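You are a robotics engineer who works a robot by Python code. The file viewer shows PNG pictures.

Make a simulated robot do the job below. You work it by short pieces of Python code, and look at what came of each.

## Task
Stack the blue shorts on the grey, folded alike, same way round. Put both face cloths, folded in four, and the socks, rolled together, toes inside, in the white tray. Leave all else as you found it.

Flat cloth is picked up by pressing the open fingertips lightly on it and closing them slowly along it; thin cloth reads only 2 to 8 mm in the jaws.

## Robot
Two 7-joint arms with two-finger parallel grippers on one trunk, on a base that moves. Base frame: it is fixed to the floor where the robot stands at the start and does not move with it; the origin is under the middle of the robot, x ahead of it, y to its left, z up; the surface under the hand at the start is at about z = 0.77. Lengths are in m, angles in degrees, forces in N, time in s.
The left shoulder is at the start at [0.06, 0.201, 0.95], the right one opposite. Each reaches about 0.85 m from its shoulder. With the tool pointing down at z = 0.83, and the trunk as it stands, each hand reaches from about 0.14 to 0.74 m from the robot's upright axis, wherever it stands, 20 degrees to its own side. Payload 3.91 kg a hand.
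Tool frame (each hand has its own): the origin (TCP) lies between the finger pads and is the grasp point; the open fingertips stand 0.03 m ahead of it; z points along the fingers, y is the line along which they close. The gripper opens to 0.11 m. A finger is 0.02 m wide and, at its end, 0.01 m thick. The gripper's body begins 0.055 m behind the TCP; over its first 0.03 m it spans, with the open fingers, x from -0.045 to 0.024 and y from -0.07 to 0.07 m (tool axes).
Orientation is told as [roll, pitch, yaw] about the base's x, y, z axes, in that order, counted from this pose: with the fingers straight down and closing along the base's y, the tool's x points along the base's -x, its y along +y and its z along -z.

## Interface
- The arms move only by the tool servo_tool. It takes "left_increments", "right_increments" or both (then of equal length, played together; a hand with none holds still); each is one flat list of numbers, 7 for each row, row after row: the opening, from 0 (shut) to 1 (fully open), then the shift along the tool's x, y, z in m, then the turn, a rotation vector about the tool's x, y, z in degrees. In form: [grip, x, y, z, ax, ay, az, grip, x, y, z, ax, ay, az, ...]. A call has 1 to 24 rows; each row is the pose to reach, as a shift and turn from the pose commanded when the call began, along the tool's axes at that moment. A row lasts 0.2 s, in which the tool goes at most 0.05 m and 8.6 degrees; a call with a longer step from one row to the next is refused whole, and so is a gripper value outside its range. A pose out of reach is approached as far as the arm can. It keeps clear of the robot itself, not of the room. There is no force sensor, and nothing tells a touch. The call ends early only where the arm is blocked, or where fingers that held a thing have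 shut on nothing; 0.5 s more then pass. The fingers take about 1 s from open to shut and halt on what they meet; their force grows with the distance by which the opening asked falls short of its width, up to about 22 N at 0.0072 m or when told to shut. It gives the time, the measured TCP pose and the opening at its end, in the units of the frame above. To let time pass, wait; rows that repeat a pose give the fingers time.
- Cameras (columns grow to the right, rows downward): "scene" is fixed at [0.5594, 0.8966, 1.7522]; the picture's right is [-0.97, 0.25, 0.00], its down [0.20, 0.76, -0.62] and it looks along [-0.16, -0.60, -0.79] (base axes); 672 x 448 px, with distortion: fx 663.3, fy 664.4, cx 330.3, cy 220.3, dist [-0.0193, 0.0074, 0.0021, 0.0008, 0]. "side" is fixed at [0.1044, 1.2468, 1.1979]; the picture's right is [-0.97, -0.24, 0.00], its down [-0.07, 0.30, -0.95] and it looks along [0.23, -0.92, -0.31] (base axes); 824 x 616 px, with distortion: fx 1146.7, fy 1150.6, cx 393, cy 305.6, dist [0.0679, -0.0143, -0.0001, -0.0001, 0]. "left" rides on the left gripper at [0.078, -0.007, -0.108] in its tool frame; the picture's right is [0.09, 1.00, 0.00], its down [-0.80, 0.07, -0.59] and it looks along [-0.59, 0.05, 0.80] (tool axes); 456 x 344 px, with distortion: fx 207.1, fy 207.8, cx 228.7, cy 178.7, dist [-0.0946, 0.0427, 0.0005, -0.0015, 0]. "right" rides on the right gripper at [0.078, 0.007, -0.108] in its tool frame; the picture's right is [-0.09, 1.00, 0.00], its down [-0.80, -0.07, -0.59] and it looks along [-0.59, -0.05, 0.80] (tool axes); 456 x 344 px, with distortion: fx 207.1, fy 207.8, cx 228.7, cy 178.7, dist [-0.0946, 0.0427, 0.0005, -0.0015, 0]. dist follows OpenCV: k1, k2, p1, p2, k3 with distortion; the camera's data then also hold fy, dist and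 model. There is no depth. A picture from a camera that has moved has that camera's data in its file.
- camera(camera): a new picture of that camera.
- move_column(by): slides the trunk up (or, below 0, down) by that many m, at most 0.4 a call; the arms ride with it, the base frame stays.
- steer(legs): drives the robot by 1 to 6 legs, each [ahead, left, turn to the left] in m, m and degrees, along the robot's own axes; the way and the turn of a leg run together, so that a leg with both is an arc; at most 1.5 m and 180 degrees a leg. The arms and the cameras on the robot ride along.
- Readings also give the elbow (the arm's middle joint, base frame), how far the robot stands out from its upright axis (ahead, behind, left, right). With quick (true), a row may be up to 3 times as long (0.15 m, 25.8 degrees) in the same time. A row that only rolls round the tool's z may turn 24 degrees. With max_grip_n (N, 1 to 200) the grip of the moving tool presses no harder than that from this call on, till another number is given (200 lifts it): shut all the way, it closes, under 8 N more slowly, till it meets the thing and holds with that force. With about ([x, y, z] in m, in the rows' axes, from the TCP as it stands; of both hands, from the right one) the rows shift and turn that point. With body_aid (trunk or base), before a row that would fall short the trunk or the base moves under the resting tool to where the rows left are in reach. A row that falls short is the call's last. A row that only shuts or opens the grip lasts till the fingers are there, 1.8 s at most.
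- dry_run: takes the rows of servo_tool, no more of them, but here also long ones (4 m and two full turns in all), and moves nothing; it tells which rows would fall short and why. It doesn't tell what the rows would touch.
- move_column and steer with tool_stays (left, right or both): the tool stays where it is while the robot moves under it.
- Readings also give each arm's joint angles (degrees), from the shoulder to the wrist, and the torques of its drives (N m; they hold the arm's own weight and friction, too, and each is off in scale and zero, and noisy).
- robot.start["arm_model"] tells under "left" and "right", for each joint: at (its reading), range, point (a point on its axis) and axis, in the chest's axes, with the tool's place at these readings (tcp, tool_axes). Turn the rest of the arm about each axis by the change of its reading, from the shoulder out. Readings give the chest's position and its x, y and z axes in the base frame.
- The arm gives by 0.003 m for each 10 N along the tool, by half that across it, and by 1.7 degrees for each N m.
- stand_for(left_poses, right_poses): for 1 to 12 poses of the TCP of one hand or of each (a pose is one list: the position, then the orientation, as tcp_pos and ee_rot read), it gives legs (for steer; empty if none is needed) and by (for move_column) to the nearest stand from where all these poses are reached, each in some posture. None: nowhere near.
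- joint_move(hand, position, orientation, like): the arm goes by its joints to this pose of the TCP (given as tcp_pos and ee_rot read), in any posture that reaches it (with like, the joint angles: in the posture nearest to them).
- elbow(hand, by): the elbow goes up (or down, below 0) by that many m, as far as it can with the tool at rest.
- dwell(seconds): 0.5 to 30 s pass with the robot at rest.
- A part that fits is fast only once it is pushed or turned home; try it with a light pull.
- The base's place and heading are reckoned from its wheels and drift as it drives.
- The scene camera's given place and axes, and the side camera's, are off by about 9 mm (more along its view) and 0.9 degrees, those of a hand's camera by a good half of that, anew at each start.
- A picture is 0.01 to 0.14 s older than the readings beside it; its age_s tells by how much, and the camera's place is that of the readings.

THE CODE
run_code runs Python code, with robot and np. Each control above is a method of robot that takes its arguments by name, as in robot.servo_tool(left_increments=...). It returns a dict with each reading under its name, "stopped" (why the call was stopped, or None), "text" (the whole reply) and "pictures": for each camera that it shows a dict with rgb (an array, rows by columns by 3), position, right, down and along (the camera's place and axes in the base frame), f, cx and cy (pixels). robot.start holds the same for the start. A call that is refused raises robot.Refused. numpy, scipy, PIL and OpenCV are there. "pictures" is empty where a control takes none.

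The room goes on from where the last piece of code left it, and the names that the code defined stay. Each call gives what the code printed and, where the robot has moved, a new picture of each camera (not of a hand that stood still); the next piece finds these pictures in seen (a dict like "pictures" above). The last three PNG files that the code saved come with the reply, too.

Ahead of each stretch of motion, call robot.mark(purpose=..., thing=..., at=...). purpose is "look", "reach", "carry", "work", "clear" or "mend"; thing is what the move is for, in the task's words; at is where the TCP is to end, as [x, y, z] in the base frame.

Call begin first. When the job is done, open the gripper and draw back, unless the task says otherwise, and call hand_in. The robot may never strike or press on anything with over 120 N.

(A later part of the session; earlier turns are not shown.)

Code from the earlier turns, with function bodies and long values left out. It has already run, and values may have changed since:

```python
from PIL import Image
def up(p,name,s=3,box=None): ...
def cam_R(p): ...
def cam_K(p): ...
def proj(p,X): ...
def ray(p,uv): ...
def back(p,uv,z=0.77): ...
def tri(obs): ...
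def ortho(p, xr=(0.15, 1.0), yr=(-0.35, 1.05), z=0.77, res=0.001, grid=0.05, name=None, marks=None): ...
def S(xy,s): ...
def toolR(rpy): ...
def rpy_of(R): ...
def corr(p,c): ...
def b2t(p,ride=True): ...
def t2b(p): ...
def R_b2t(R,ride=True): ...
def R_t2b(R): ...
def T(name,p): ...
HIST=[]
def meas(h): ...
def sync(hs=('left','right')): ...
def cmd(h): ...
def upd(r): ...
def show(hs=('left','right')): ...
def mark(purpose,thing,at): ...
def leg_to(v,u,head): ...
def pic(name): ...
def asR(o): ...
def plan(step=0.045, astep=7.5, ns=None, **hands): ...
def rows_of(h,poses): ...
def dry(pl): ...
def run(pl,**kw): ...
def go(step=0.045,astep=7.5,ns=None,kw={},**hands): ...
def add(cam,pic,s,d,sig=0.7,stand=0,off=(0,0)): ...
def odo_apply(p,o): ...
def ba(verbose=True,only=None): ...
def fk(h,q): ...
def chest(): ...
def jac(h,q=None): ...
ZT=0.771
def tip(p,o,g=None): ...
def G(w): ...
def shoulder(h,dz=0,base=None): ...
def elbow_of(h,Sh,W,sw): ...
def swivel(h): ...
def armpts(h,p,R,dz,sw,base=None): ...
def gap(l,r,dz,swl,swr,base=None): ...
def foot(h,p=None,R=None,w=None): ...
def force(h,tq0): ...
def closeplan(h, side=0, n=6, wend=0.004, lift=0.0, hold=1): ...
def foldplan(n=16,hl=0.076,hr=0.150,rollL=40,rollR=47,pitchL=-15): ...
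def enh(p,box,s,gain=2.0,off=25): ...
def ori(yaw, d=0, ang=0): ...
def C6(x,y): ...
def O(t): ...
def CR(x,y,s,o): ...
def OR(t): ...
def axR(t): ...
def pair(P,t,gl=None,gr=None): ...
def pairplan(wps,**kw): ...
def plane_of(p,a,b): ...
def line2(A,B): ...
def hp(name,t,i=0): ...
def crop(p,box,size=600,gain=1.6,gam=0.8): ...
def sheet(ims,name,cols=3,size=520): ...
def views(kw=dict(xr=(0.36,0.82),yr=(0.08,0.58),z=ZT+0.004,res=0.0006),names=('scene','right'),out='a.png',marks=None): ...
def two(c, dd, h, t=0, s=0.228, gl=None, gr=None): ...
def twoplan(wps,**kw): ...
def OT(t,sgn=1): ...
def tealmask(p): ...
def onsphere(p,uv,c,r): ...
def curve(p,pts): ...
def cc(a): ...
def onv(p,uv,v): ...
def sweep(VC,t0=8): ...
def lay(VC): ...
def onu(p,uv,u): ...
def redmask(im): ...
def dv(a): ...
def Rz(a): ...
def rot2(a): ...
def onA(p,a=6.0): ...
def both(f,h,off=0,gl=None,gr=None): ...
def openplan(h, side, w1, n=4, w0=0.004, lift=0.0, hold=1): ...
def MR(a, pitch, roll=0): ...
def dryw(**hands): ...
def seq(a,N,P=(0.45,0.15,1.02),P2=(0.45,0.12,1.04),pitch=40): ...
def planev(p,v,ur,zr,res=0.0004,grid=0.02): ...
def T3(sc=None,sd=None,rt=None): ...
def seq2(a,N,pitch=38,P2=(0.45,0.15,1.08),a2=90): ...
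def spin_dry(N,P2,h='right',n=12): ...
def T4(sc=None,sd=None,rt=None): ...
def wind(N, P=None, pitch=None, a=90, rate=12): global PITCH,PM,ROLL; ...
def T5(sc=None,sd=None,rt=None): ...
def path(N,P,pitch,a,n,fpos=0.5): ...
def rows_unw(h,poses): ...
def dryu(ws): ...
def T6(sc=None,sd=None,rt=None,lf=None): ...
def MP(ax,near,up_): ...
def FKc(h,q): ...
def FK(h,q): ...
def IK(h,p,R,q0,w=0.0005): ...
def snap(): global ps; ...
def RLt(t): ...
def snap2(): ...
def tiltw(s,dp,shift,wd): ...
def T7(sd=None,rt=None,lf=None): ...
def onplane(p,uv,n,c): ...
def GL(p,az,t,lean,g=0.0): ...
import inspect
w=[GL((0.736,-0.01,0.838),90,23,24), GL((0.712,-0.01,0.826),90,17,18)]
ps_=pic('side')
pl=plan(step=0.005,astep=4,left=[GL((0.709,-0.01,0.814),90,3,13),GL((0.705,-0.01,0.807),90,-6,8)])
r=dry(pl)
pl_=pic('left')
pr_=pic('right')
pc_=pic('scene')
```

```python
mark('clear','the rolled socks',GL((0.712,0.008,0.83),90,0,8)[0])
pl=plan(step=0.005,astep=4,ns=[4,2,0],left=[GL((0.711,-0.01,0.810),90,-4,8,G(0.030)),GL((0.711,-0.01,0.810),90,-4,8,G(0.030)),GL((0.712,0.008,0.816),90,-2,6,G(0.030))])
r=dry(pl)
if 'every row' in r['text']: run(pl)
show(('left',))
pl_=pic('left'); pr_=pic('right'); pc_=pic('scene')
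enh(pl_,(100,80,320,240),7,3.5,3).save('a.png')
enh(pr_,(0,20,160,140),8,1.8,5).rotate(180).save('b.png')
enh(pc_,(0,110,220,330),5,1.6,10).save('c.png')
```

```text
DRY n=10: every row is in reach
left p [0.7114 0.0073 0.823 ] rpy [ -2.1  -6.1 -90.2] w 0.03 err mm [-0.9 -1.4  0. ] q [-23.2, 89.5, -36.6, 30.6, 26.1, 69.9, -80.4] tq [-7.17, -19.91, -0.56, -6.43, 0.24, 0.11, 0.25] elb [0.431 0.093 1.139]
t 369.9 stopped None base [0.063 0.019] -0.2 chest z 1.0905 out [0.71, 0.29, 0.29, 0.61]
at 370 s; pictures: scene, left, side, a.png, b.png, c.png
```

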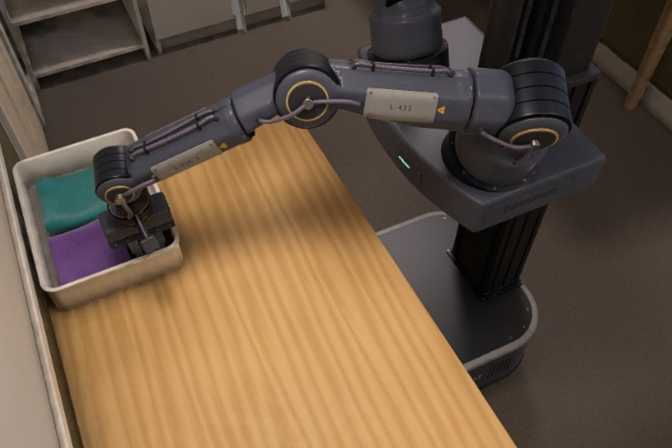

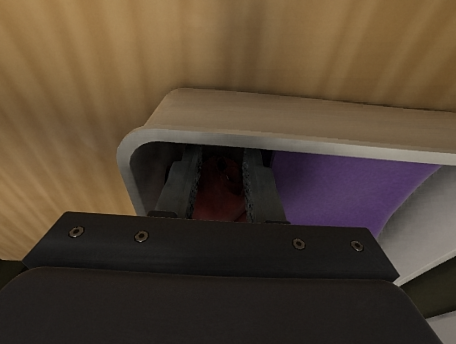

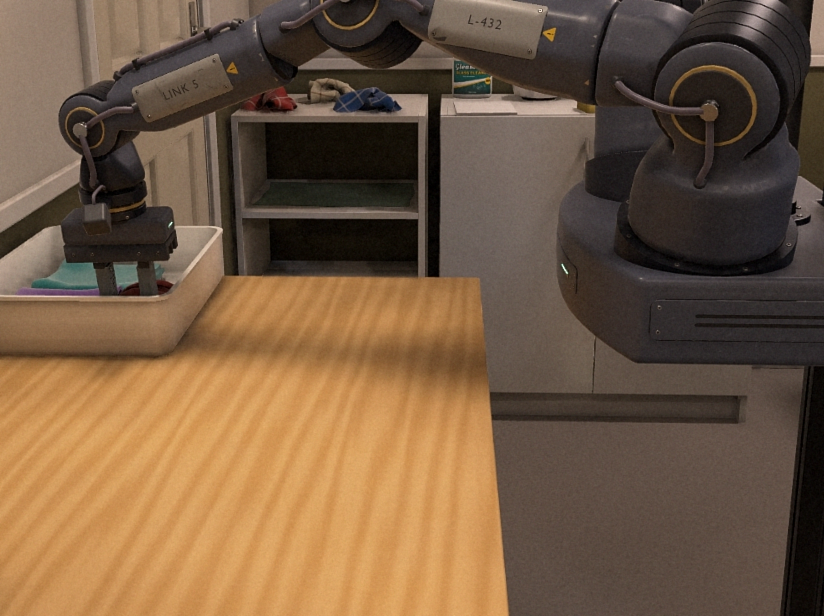

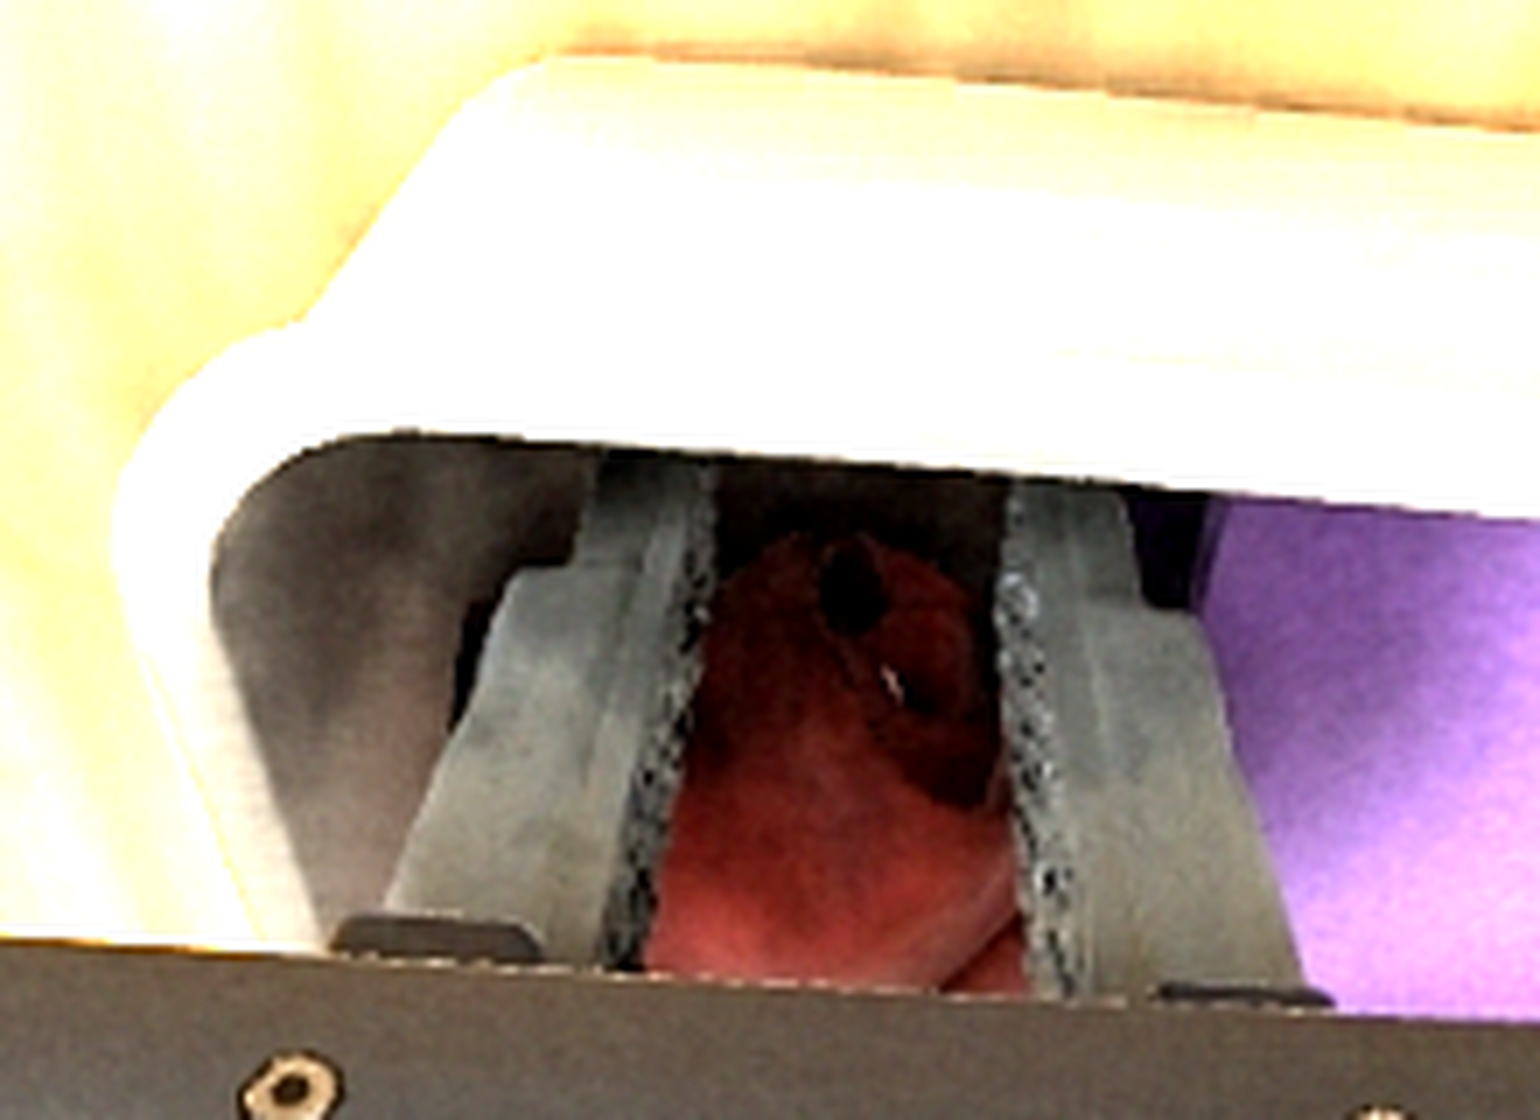

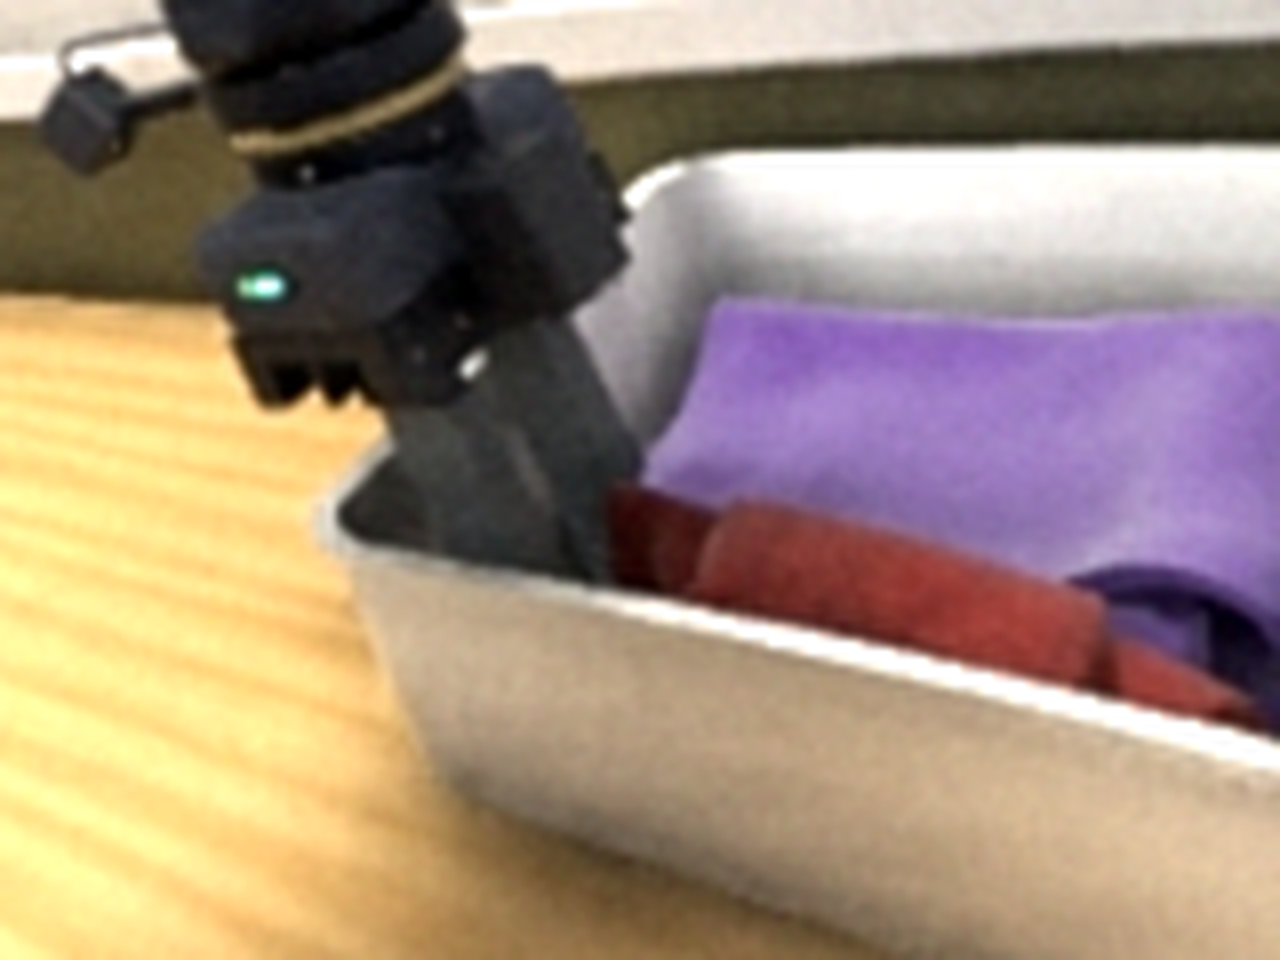

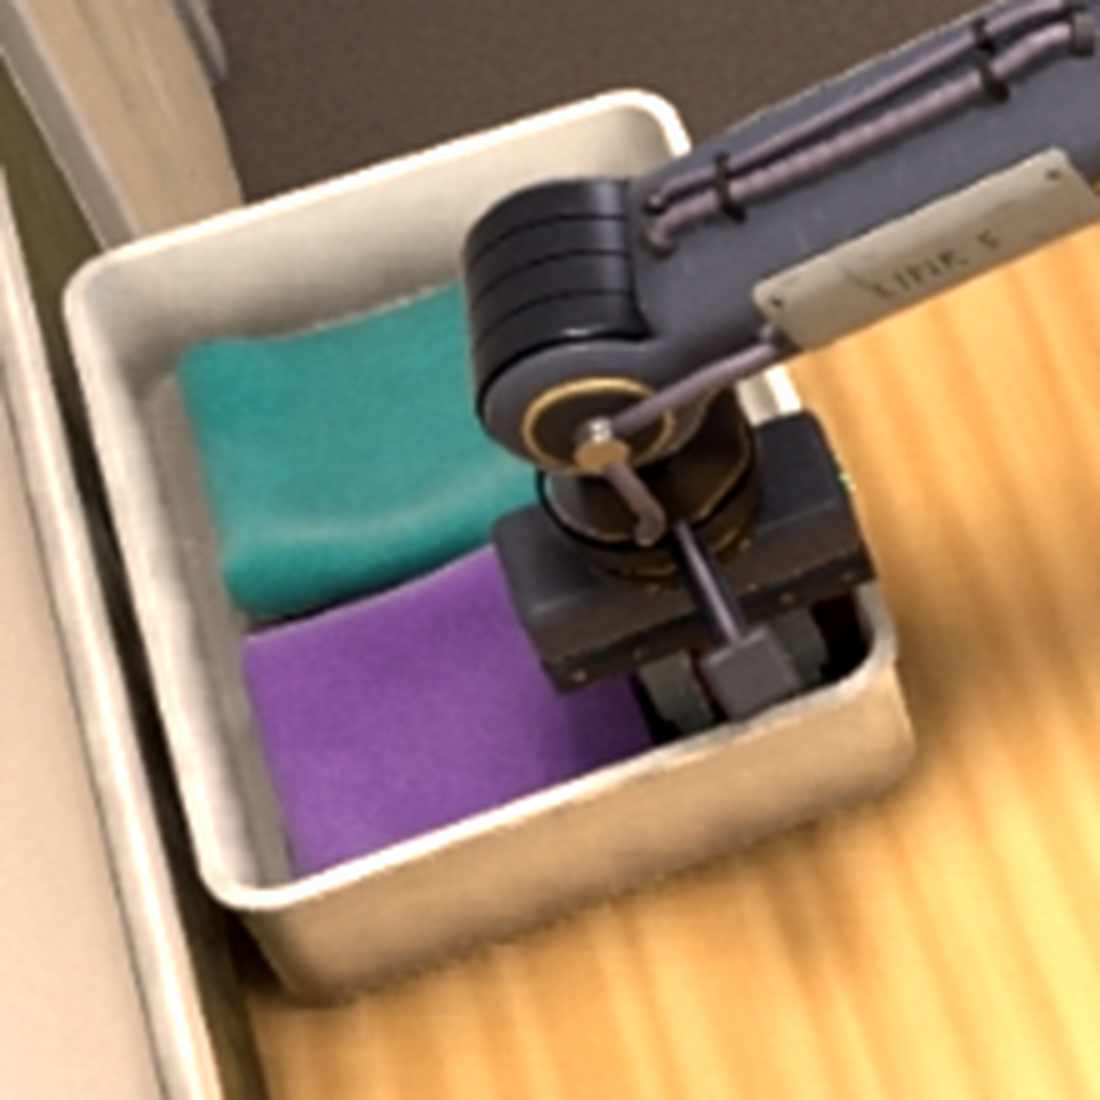

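```python
w=[GL((0.712,0.009,0.868),90,0,5,G(0.030)),GL((0.705,0.01,0.915),90,3,0,G(0.09))]
mark('clear','the rolled socks',w[-1][0])
pl=plan(step=[0.013,0.016],astep=4,left=w)
r=dry(pl)
if 'every row' in r['text']: run(pl)
show(('left',))
pl_=pic('left'); pr_=pic('right'); pc_=pic('scene')
enh(pl_,(130,60,330,230),8,2.2,3).save('a.png')
enh(pr_,(0,20,160,140),8,1.8,5).rotate(180).save('b.png')
enh(pc_,(0,110,220,330),5,1.6,10).save('c.png')
```

```text
DRY n=8: every row is in reach
left p [0.7034 0.0082 0.9229] rpy [  2.8  -0.1 -90.1] w 0.0904 err mm [-1.2 -1.8  0.9] q [-33.2, 78.3, -42.2, 41.7, 22.9, 70.6, -78.3] tq [-6.32, -18.28, -1.64, -6.49, -0.02, 0.08, 0.28] elb [0.398 0.071 1.218]
t 372.0 stopped None base [0.063 0.019] -0.2 chest z 1.0912 out [0.7, 0.29, 0.3, 0.61]
at 372 s; pictures: scene, left, side, a.png, b.png, c.png
```

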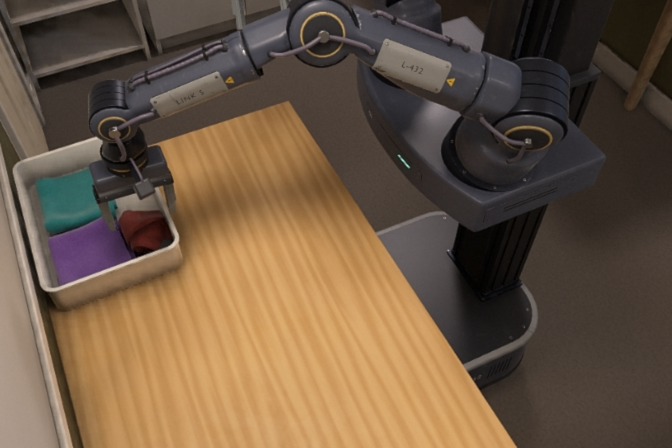

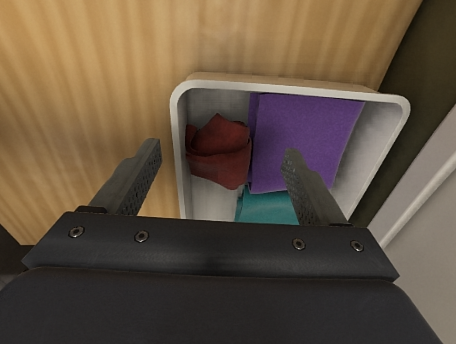

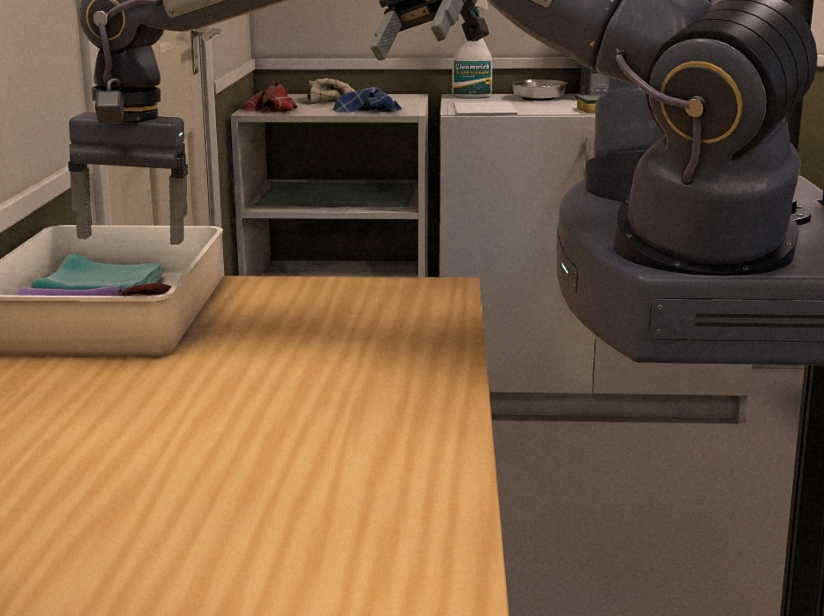

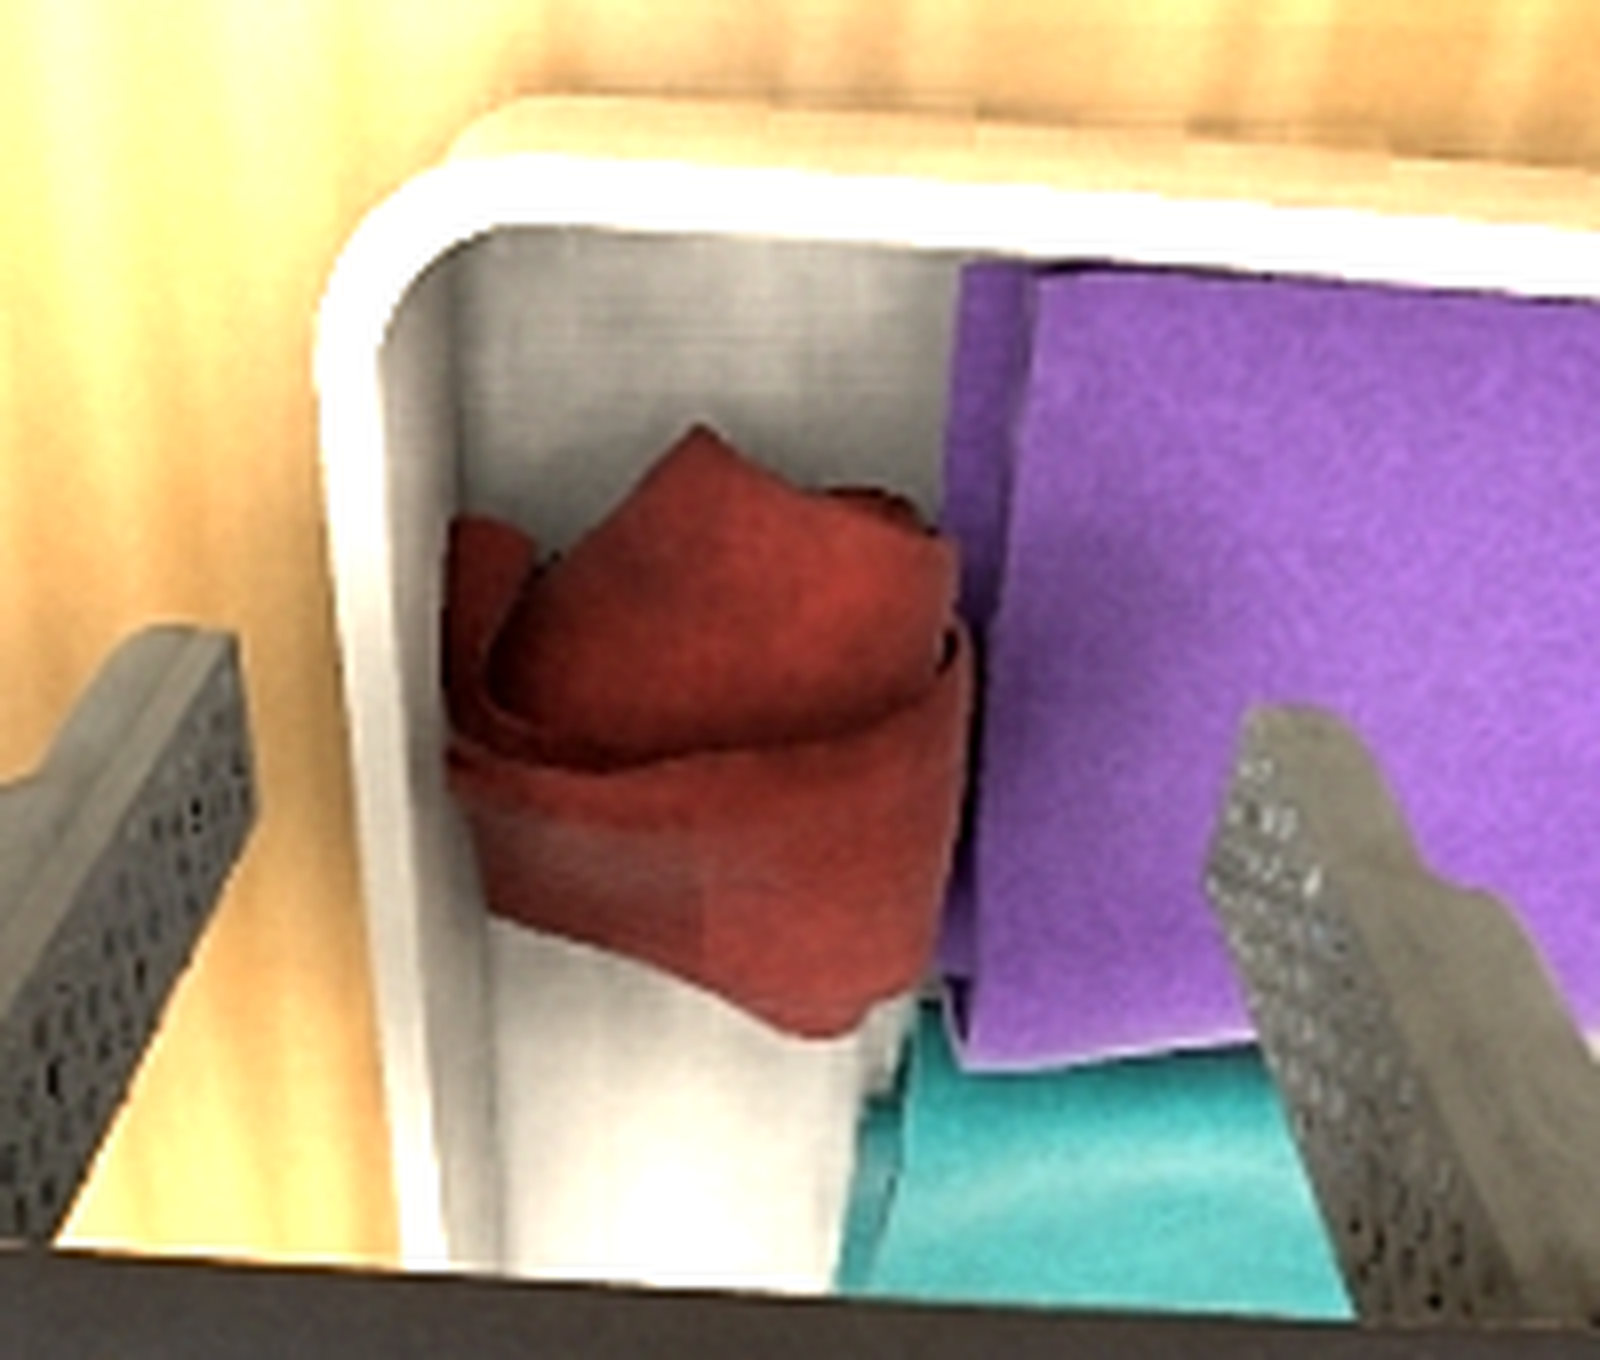

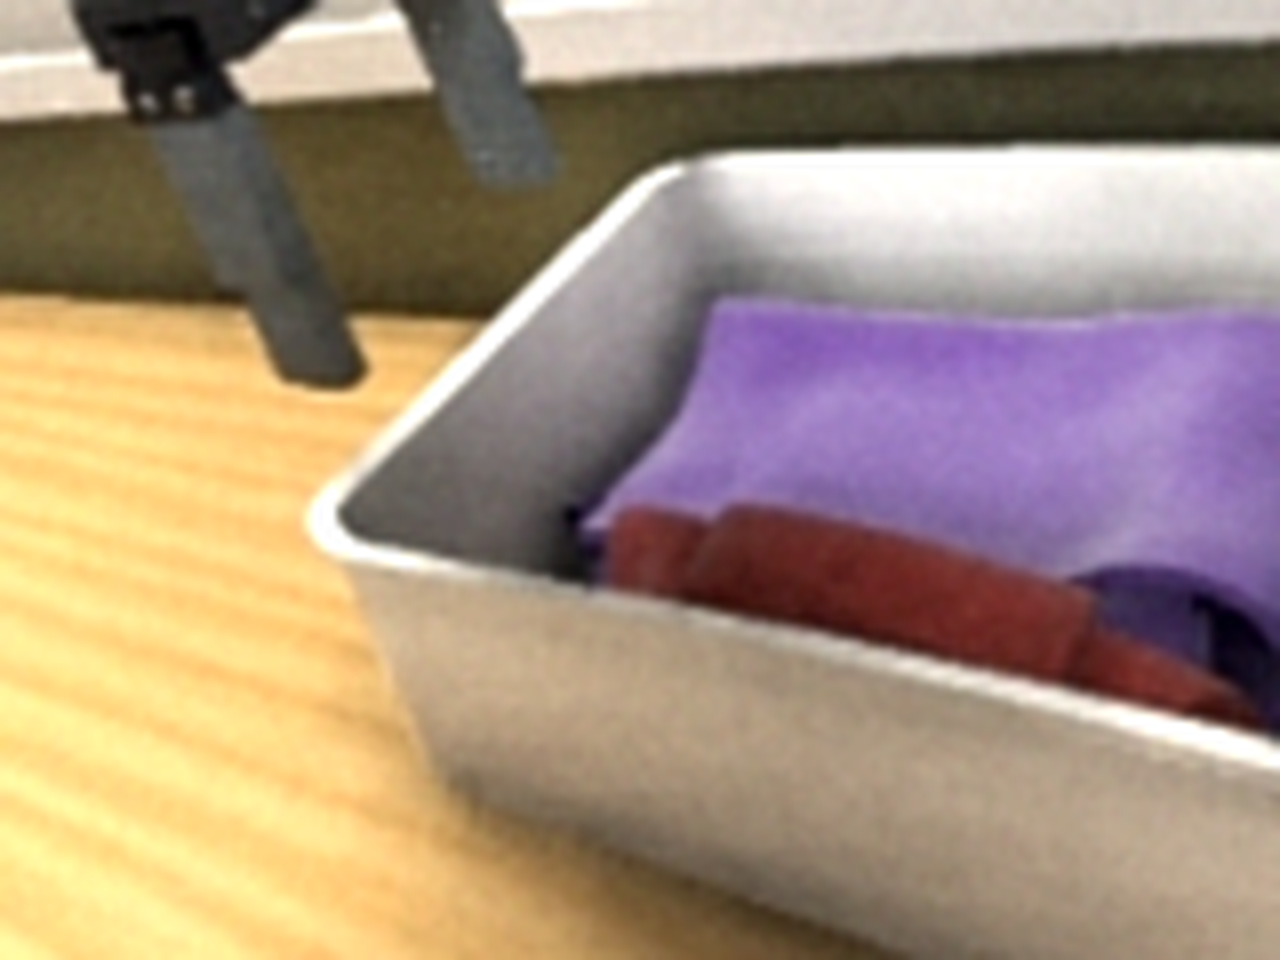

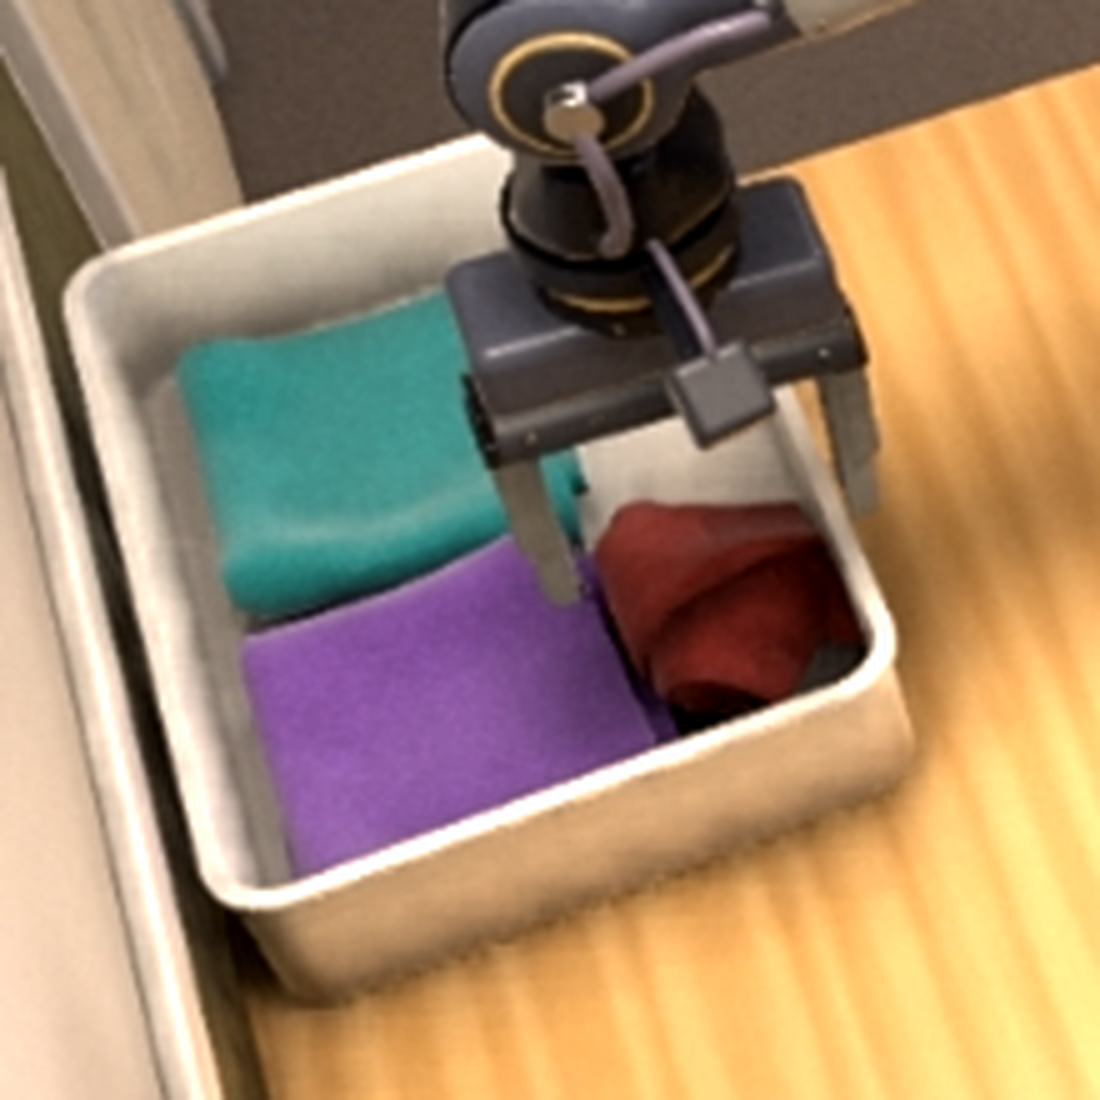

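```python
def avg(name,n=6):
    ps=[pic(name) for _ in range(n)]; q=dict(ps[-1]); q['rgb']=np.mean([p['rgb'].astype(float) for p in ps],0).round().astype(np.uint8); return q
al=avg('left'); ac=avg('scene'); asd=avg('side',4)
enh(al,(170,100,270,205),14,2.4,3).save('a.png')
enh(ac,(105,195,185,265),16,2.2,3).save('b.png')
kw=dict(xr=(0.62,0.92),yr=(-0.30,0.08),z=0.80,res=0.0004)
Image.fromarray(np.hstack([ortho(al,**kw),ortho(ac,**kw)])).save('c.png')
```

```text
at 372 s; pictures: a.png, b.png, c.png
```

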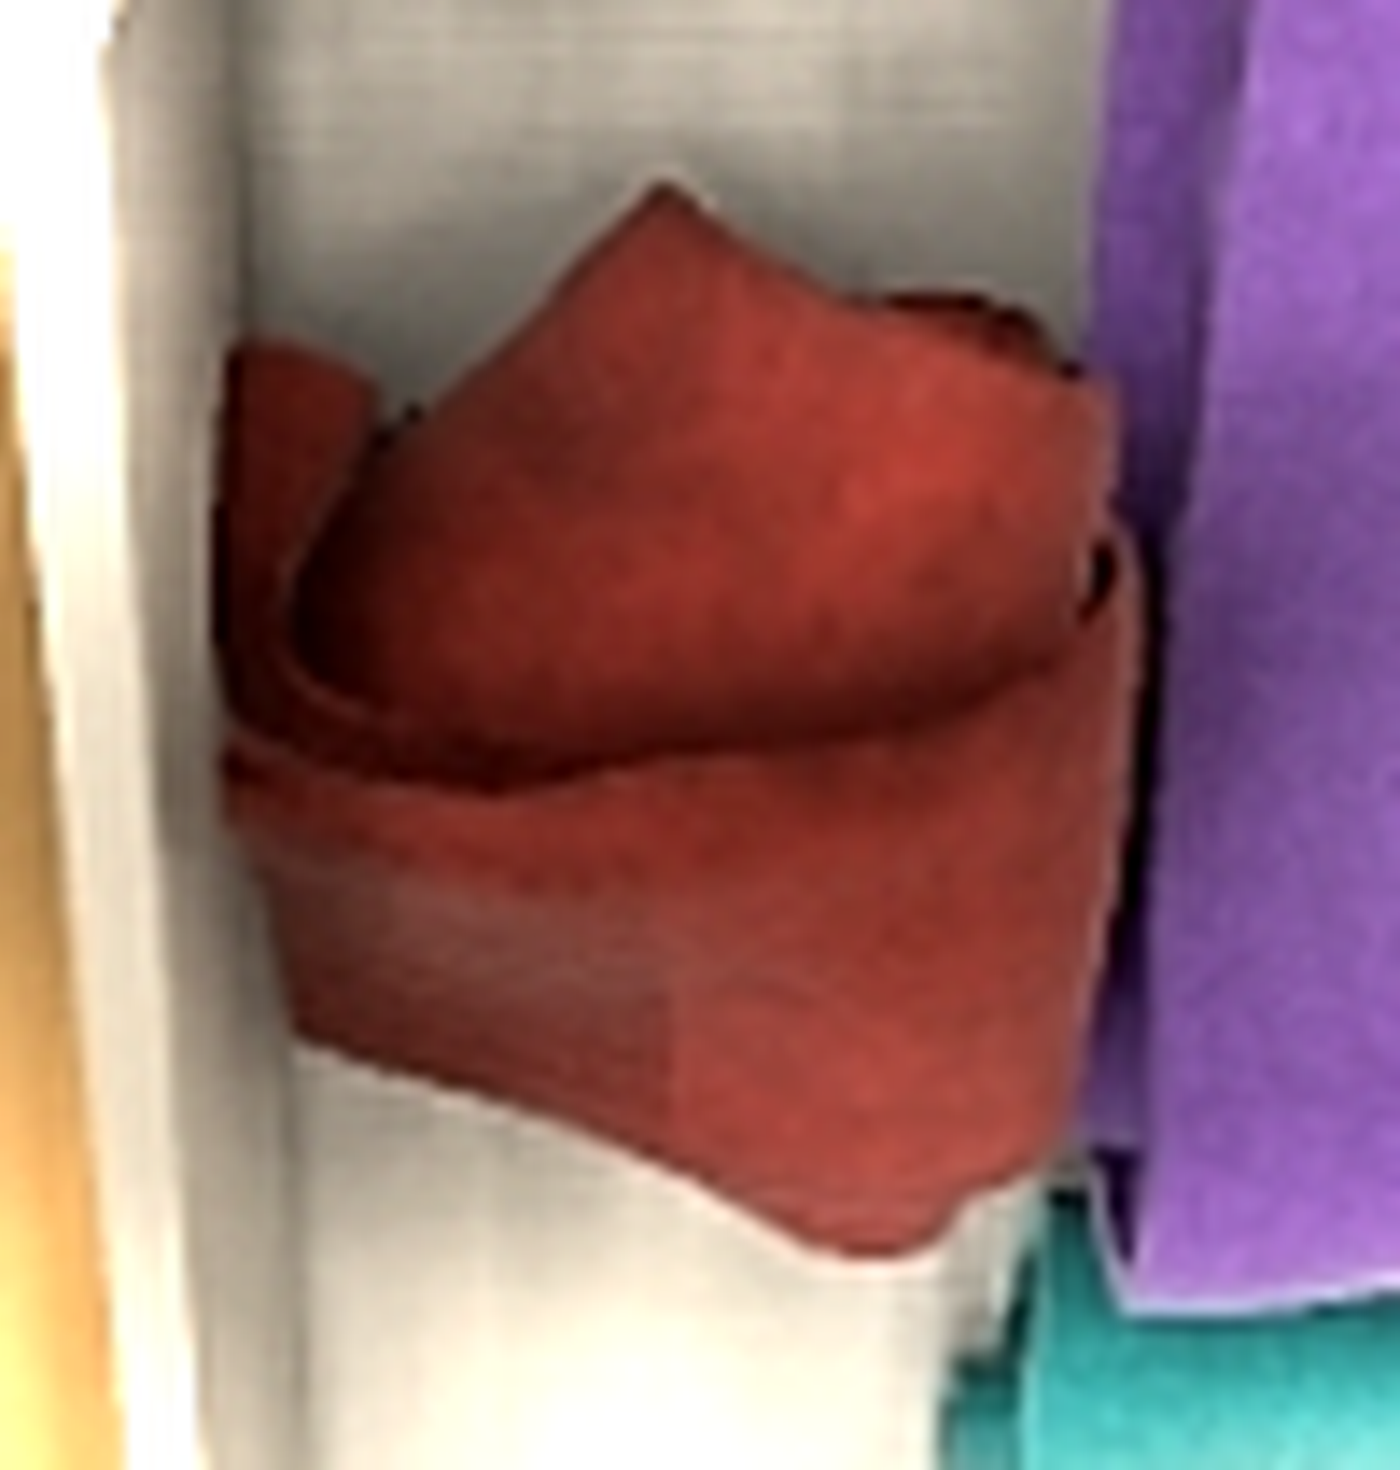

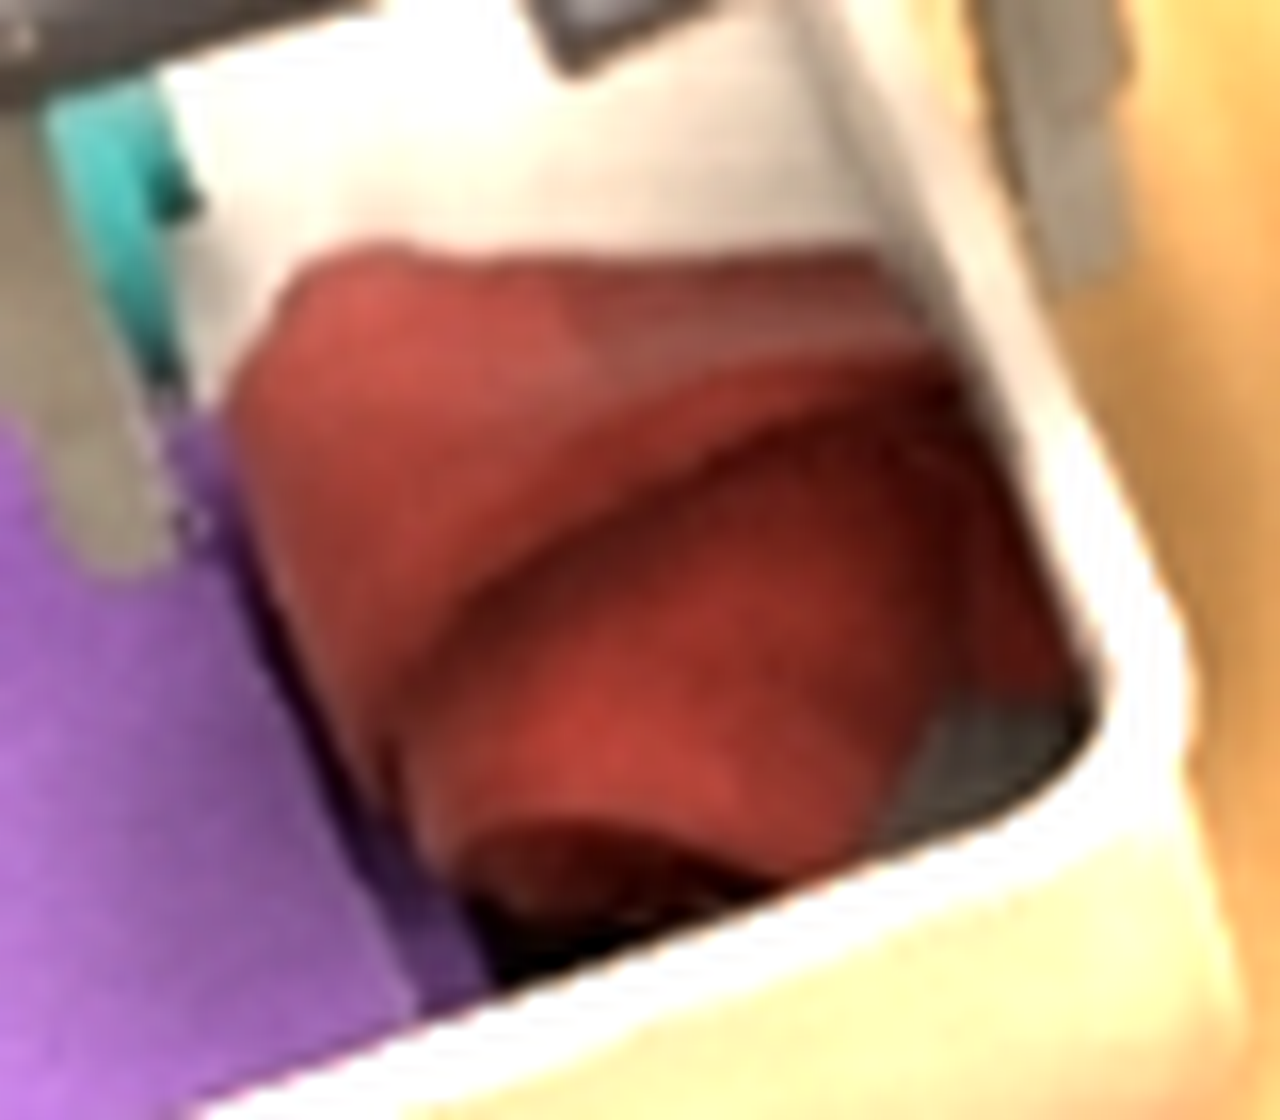

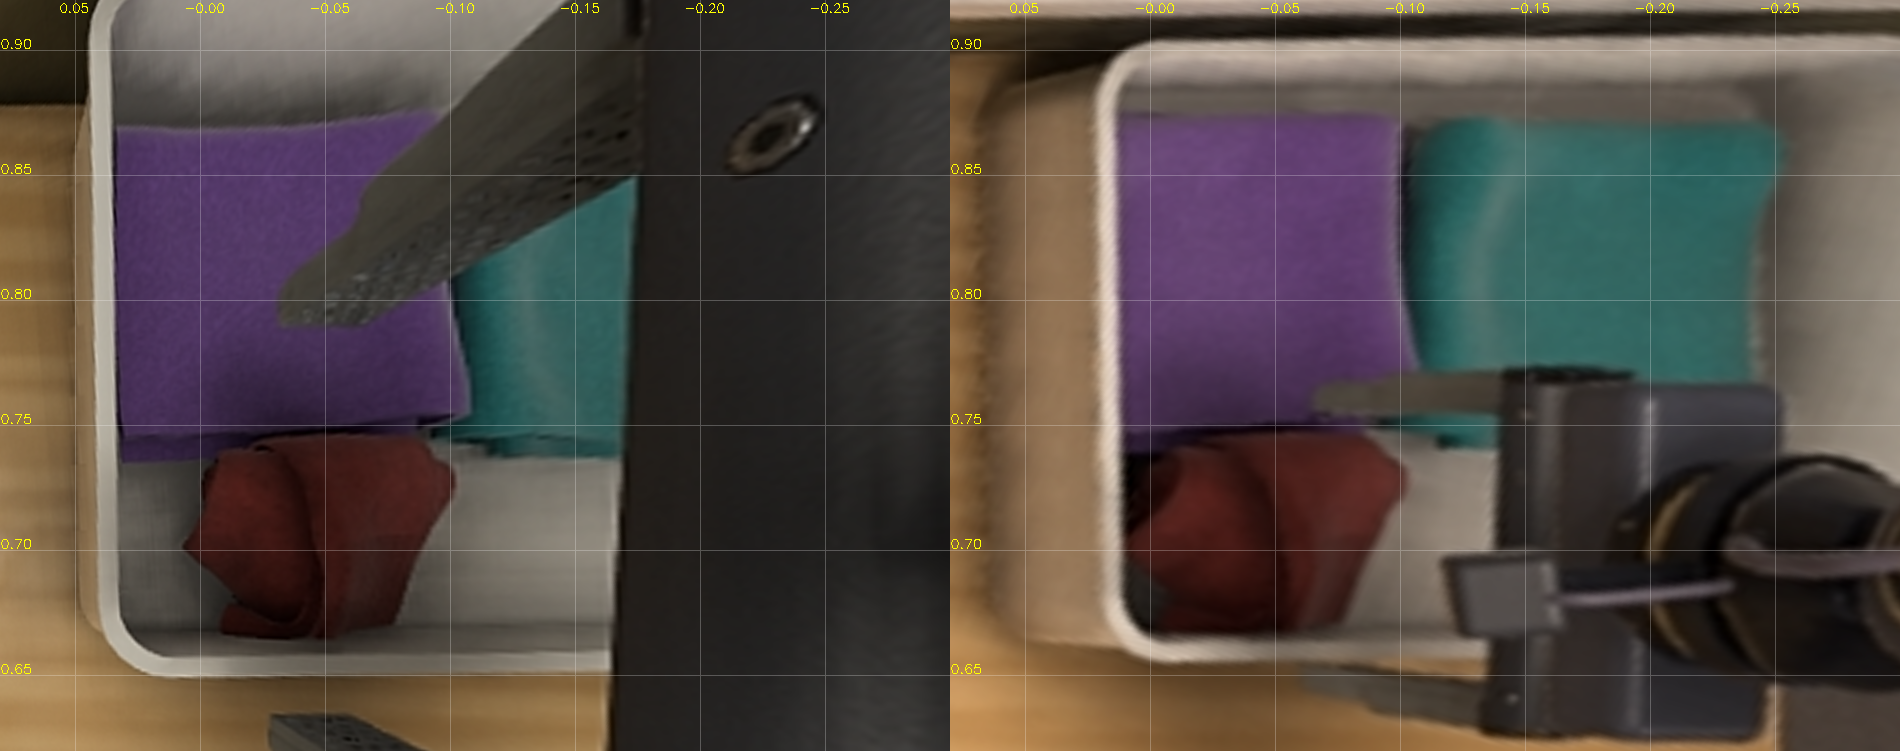

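```python
print(len(HIST))
for i,(n,p,l,o) in enumerate(HIST):
    if l['clock']>230 and i%1==0: print(i,n,l['clock'],end=' | ')
Image.fromarray(robot.start['pictures']['scene']['rgb']).resize((1344,896),Image.LANCZOS).save('a.png')
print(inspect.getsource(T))
```

```text
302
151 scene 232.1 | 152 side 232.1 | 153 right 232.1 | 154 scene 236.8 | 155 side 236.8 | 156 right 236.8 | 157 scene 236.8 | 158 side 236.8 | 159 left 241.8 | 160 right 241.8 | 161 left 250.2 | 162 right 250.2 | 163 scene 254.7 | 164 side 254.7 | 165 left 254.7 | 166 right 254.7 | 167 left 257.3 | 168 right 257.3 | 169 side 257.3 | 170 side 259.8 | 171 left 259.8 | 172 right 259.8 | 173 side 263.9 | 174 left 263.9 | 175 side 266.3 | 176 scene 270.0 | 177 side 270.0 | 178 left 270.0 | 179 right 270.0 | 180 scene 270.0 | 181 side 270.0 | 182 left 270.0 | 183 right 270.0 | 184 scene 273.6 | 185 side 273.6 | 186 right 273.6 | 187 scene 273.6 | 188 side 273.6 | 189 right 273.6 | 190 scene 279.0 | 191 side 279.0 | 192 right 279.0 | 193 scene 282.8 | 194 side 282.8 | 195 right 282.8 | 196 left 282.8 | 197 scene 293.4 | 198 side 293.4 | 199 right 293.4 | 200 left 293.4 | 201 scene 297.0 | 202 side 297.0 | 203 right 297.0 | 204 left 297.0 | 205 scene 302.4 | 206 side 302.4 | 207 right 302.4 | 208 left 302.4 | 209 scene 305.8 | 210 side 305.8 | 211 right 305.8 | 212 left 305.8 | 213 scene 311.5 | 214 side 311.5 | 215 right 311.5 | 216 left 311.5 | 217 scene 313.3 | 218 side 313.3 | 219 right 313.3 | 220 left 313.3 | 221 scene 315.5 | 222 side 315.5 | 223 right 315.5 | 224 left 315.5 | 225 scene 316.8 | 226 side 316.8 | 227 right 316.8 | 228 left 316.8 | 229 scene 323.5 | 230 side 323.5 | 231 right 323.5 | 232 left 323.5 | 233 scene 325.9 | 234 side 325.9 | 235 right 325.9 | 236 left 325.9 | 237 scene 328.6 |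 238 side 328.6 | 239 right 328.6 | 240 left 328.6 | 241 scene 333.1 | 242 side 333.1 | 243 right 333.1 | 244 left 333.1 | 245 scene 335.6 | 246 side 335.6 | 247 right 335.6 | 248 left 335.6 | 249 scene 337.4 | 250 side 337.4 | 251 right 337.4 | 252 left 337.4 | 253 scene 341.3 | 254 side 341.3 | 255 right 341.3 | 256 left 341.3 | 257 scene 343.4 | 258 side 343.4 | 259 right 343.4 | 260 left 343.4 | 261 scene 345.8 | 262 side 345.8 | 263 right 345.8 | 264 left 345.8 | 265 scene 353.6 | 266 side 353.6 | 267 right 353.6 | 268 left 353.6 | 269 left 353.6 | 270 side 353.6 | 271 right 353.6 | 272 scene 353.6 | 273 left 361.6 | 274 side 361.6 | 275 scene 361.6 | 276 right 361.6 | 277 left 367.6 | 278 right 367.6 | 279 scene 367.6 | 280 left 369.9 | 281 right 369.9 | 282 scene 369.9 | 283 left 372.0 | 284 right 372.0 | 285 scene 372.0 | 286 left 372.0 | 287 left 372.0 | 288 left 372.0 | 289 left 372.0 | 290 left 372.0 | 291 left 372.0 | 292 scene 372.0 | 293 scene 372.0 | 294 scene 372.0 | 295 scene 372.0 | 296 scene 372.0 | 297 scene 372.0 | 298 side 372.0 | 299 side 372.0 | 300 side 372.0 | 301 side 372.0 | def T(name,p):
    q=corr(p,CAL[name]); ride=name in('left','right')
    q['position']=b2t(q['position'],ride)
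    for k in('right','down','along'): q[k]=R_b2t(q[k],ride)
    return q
at 372 s; pictures: a.png
```

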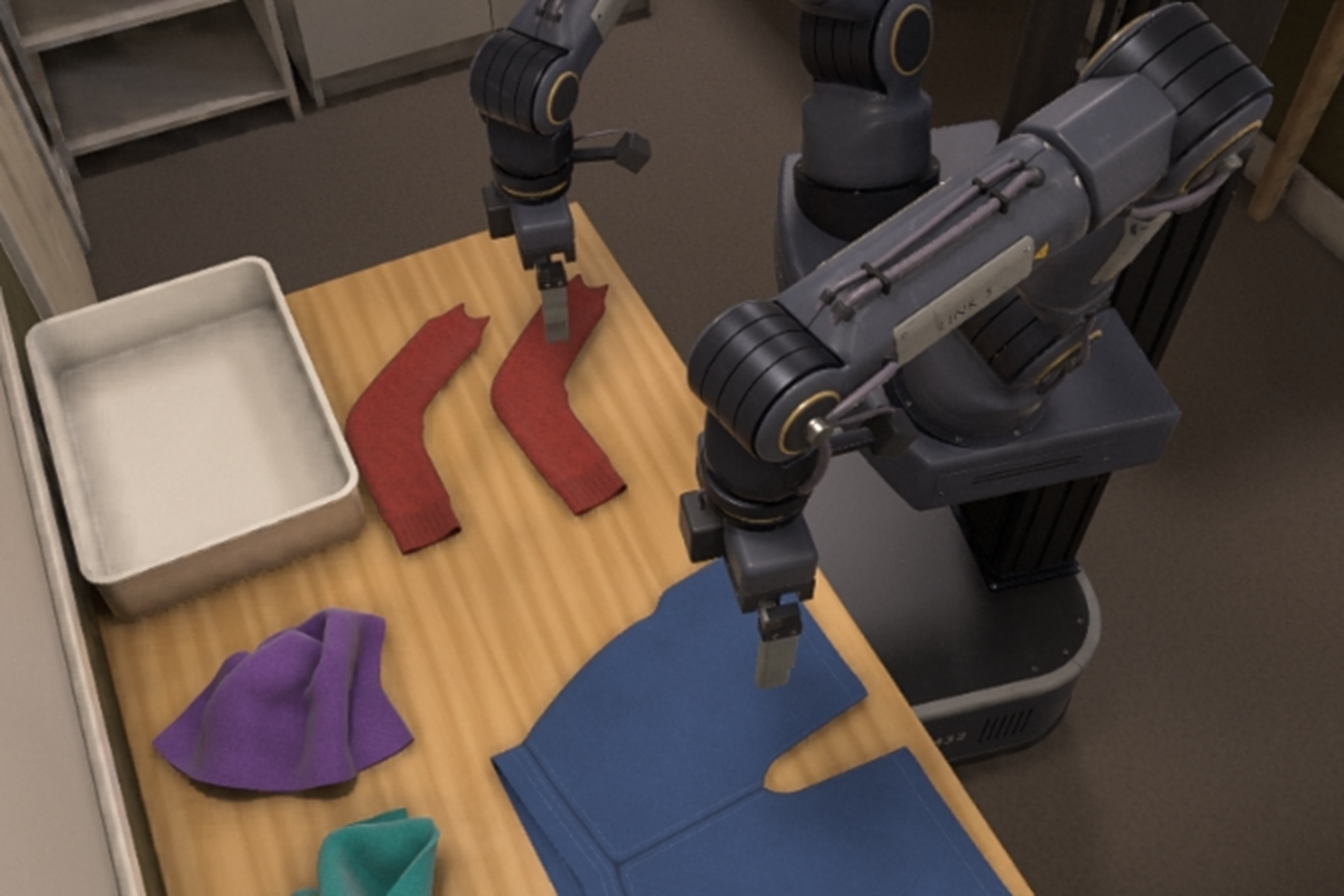

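```python
p0=T('scene',robot.start['pictures']['scene'])
pts=np.array([[470,318],[420,370],[387,425],[400,480],[430,541]])/2
X=back(p0,pts,ZT+0.003); print(np.round(X,3), np.linalg.norm(np.diff(X,axis=0),axis=1).sum())
ims=[]
for i in (251,255,259,263):
    ims.append(enh(HIST[i][1],(100,40,356,232),3,1.8,3))
Wd,Ht=ims[0].size
M=Image.new('RGB',(2*Wd,2*Ht))
for k,im in enumerate(ims): M.paste(im,((k%2)*Wd,(k//2)*Ht))
M.save('a.png')
ims=[]
for i in (194,202,206,218,242,262):
    ims.append(Image.fromarray(HIST[i][1]['rgb']).resize((660,493)))
Wd,Ht=ims[0].size
M=Image.new('RGB',(3*Wd,2*Ht))
for k,im in enumerate(ims): M.paste(im,((k%3)*Wd,(k//3)*Ht))
M.save('b.png')
```

```text
[[ 0.491 -0.164  0.774]
 [ 0.56  -0.118  0.774]
 [ 0.611 -0.065  0.774]
 [ 0.621  0.003  0.774]
 [ 0.618  0.079  0.774]] 0.3024199309638307
at 372 s; pictures: a.png, b.png
```

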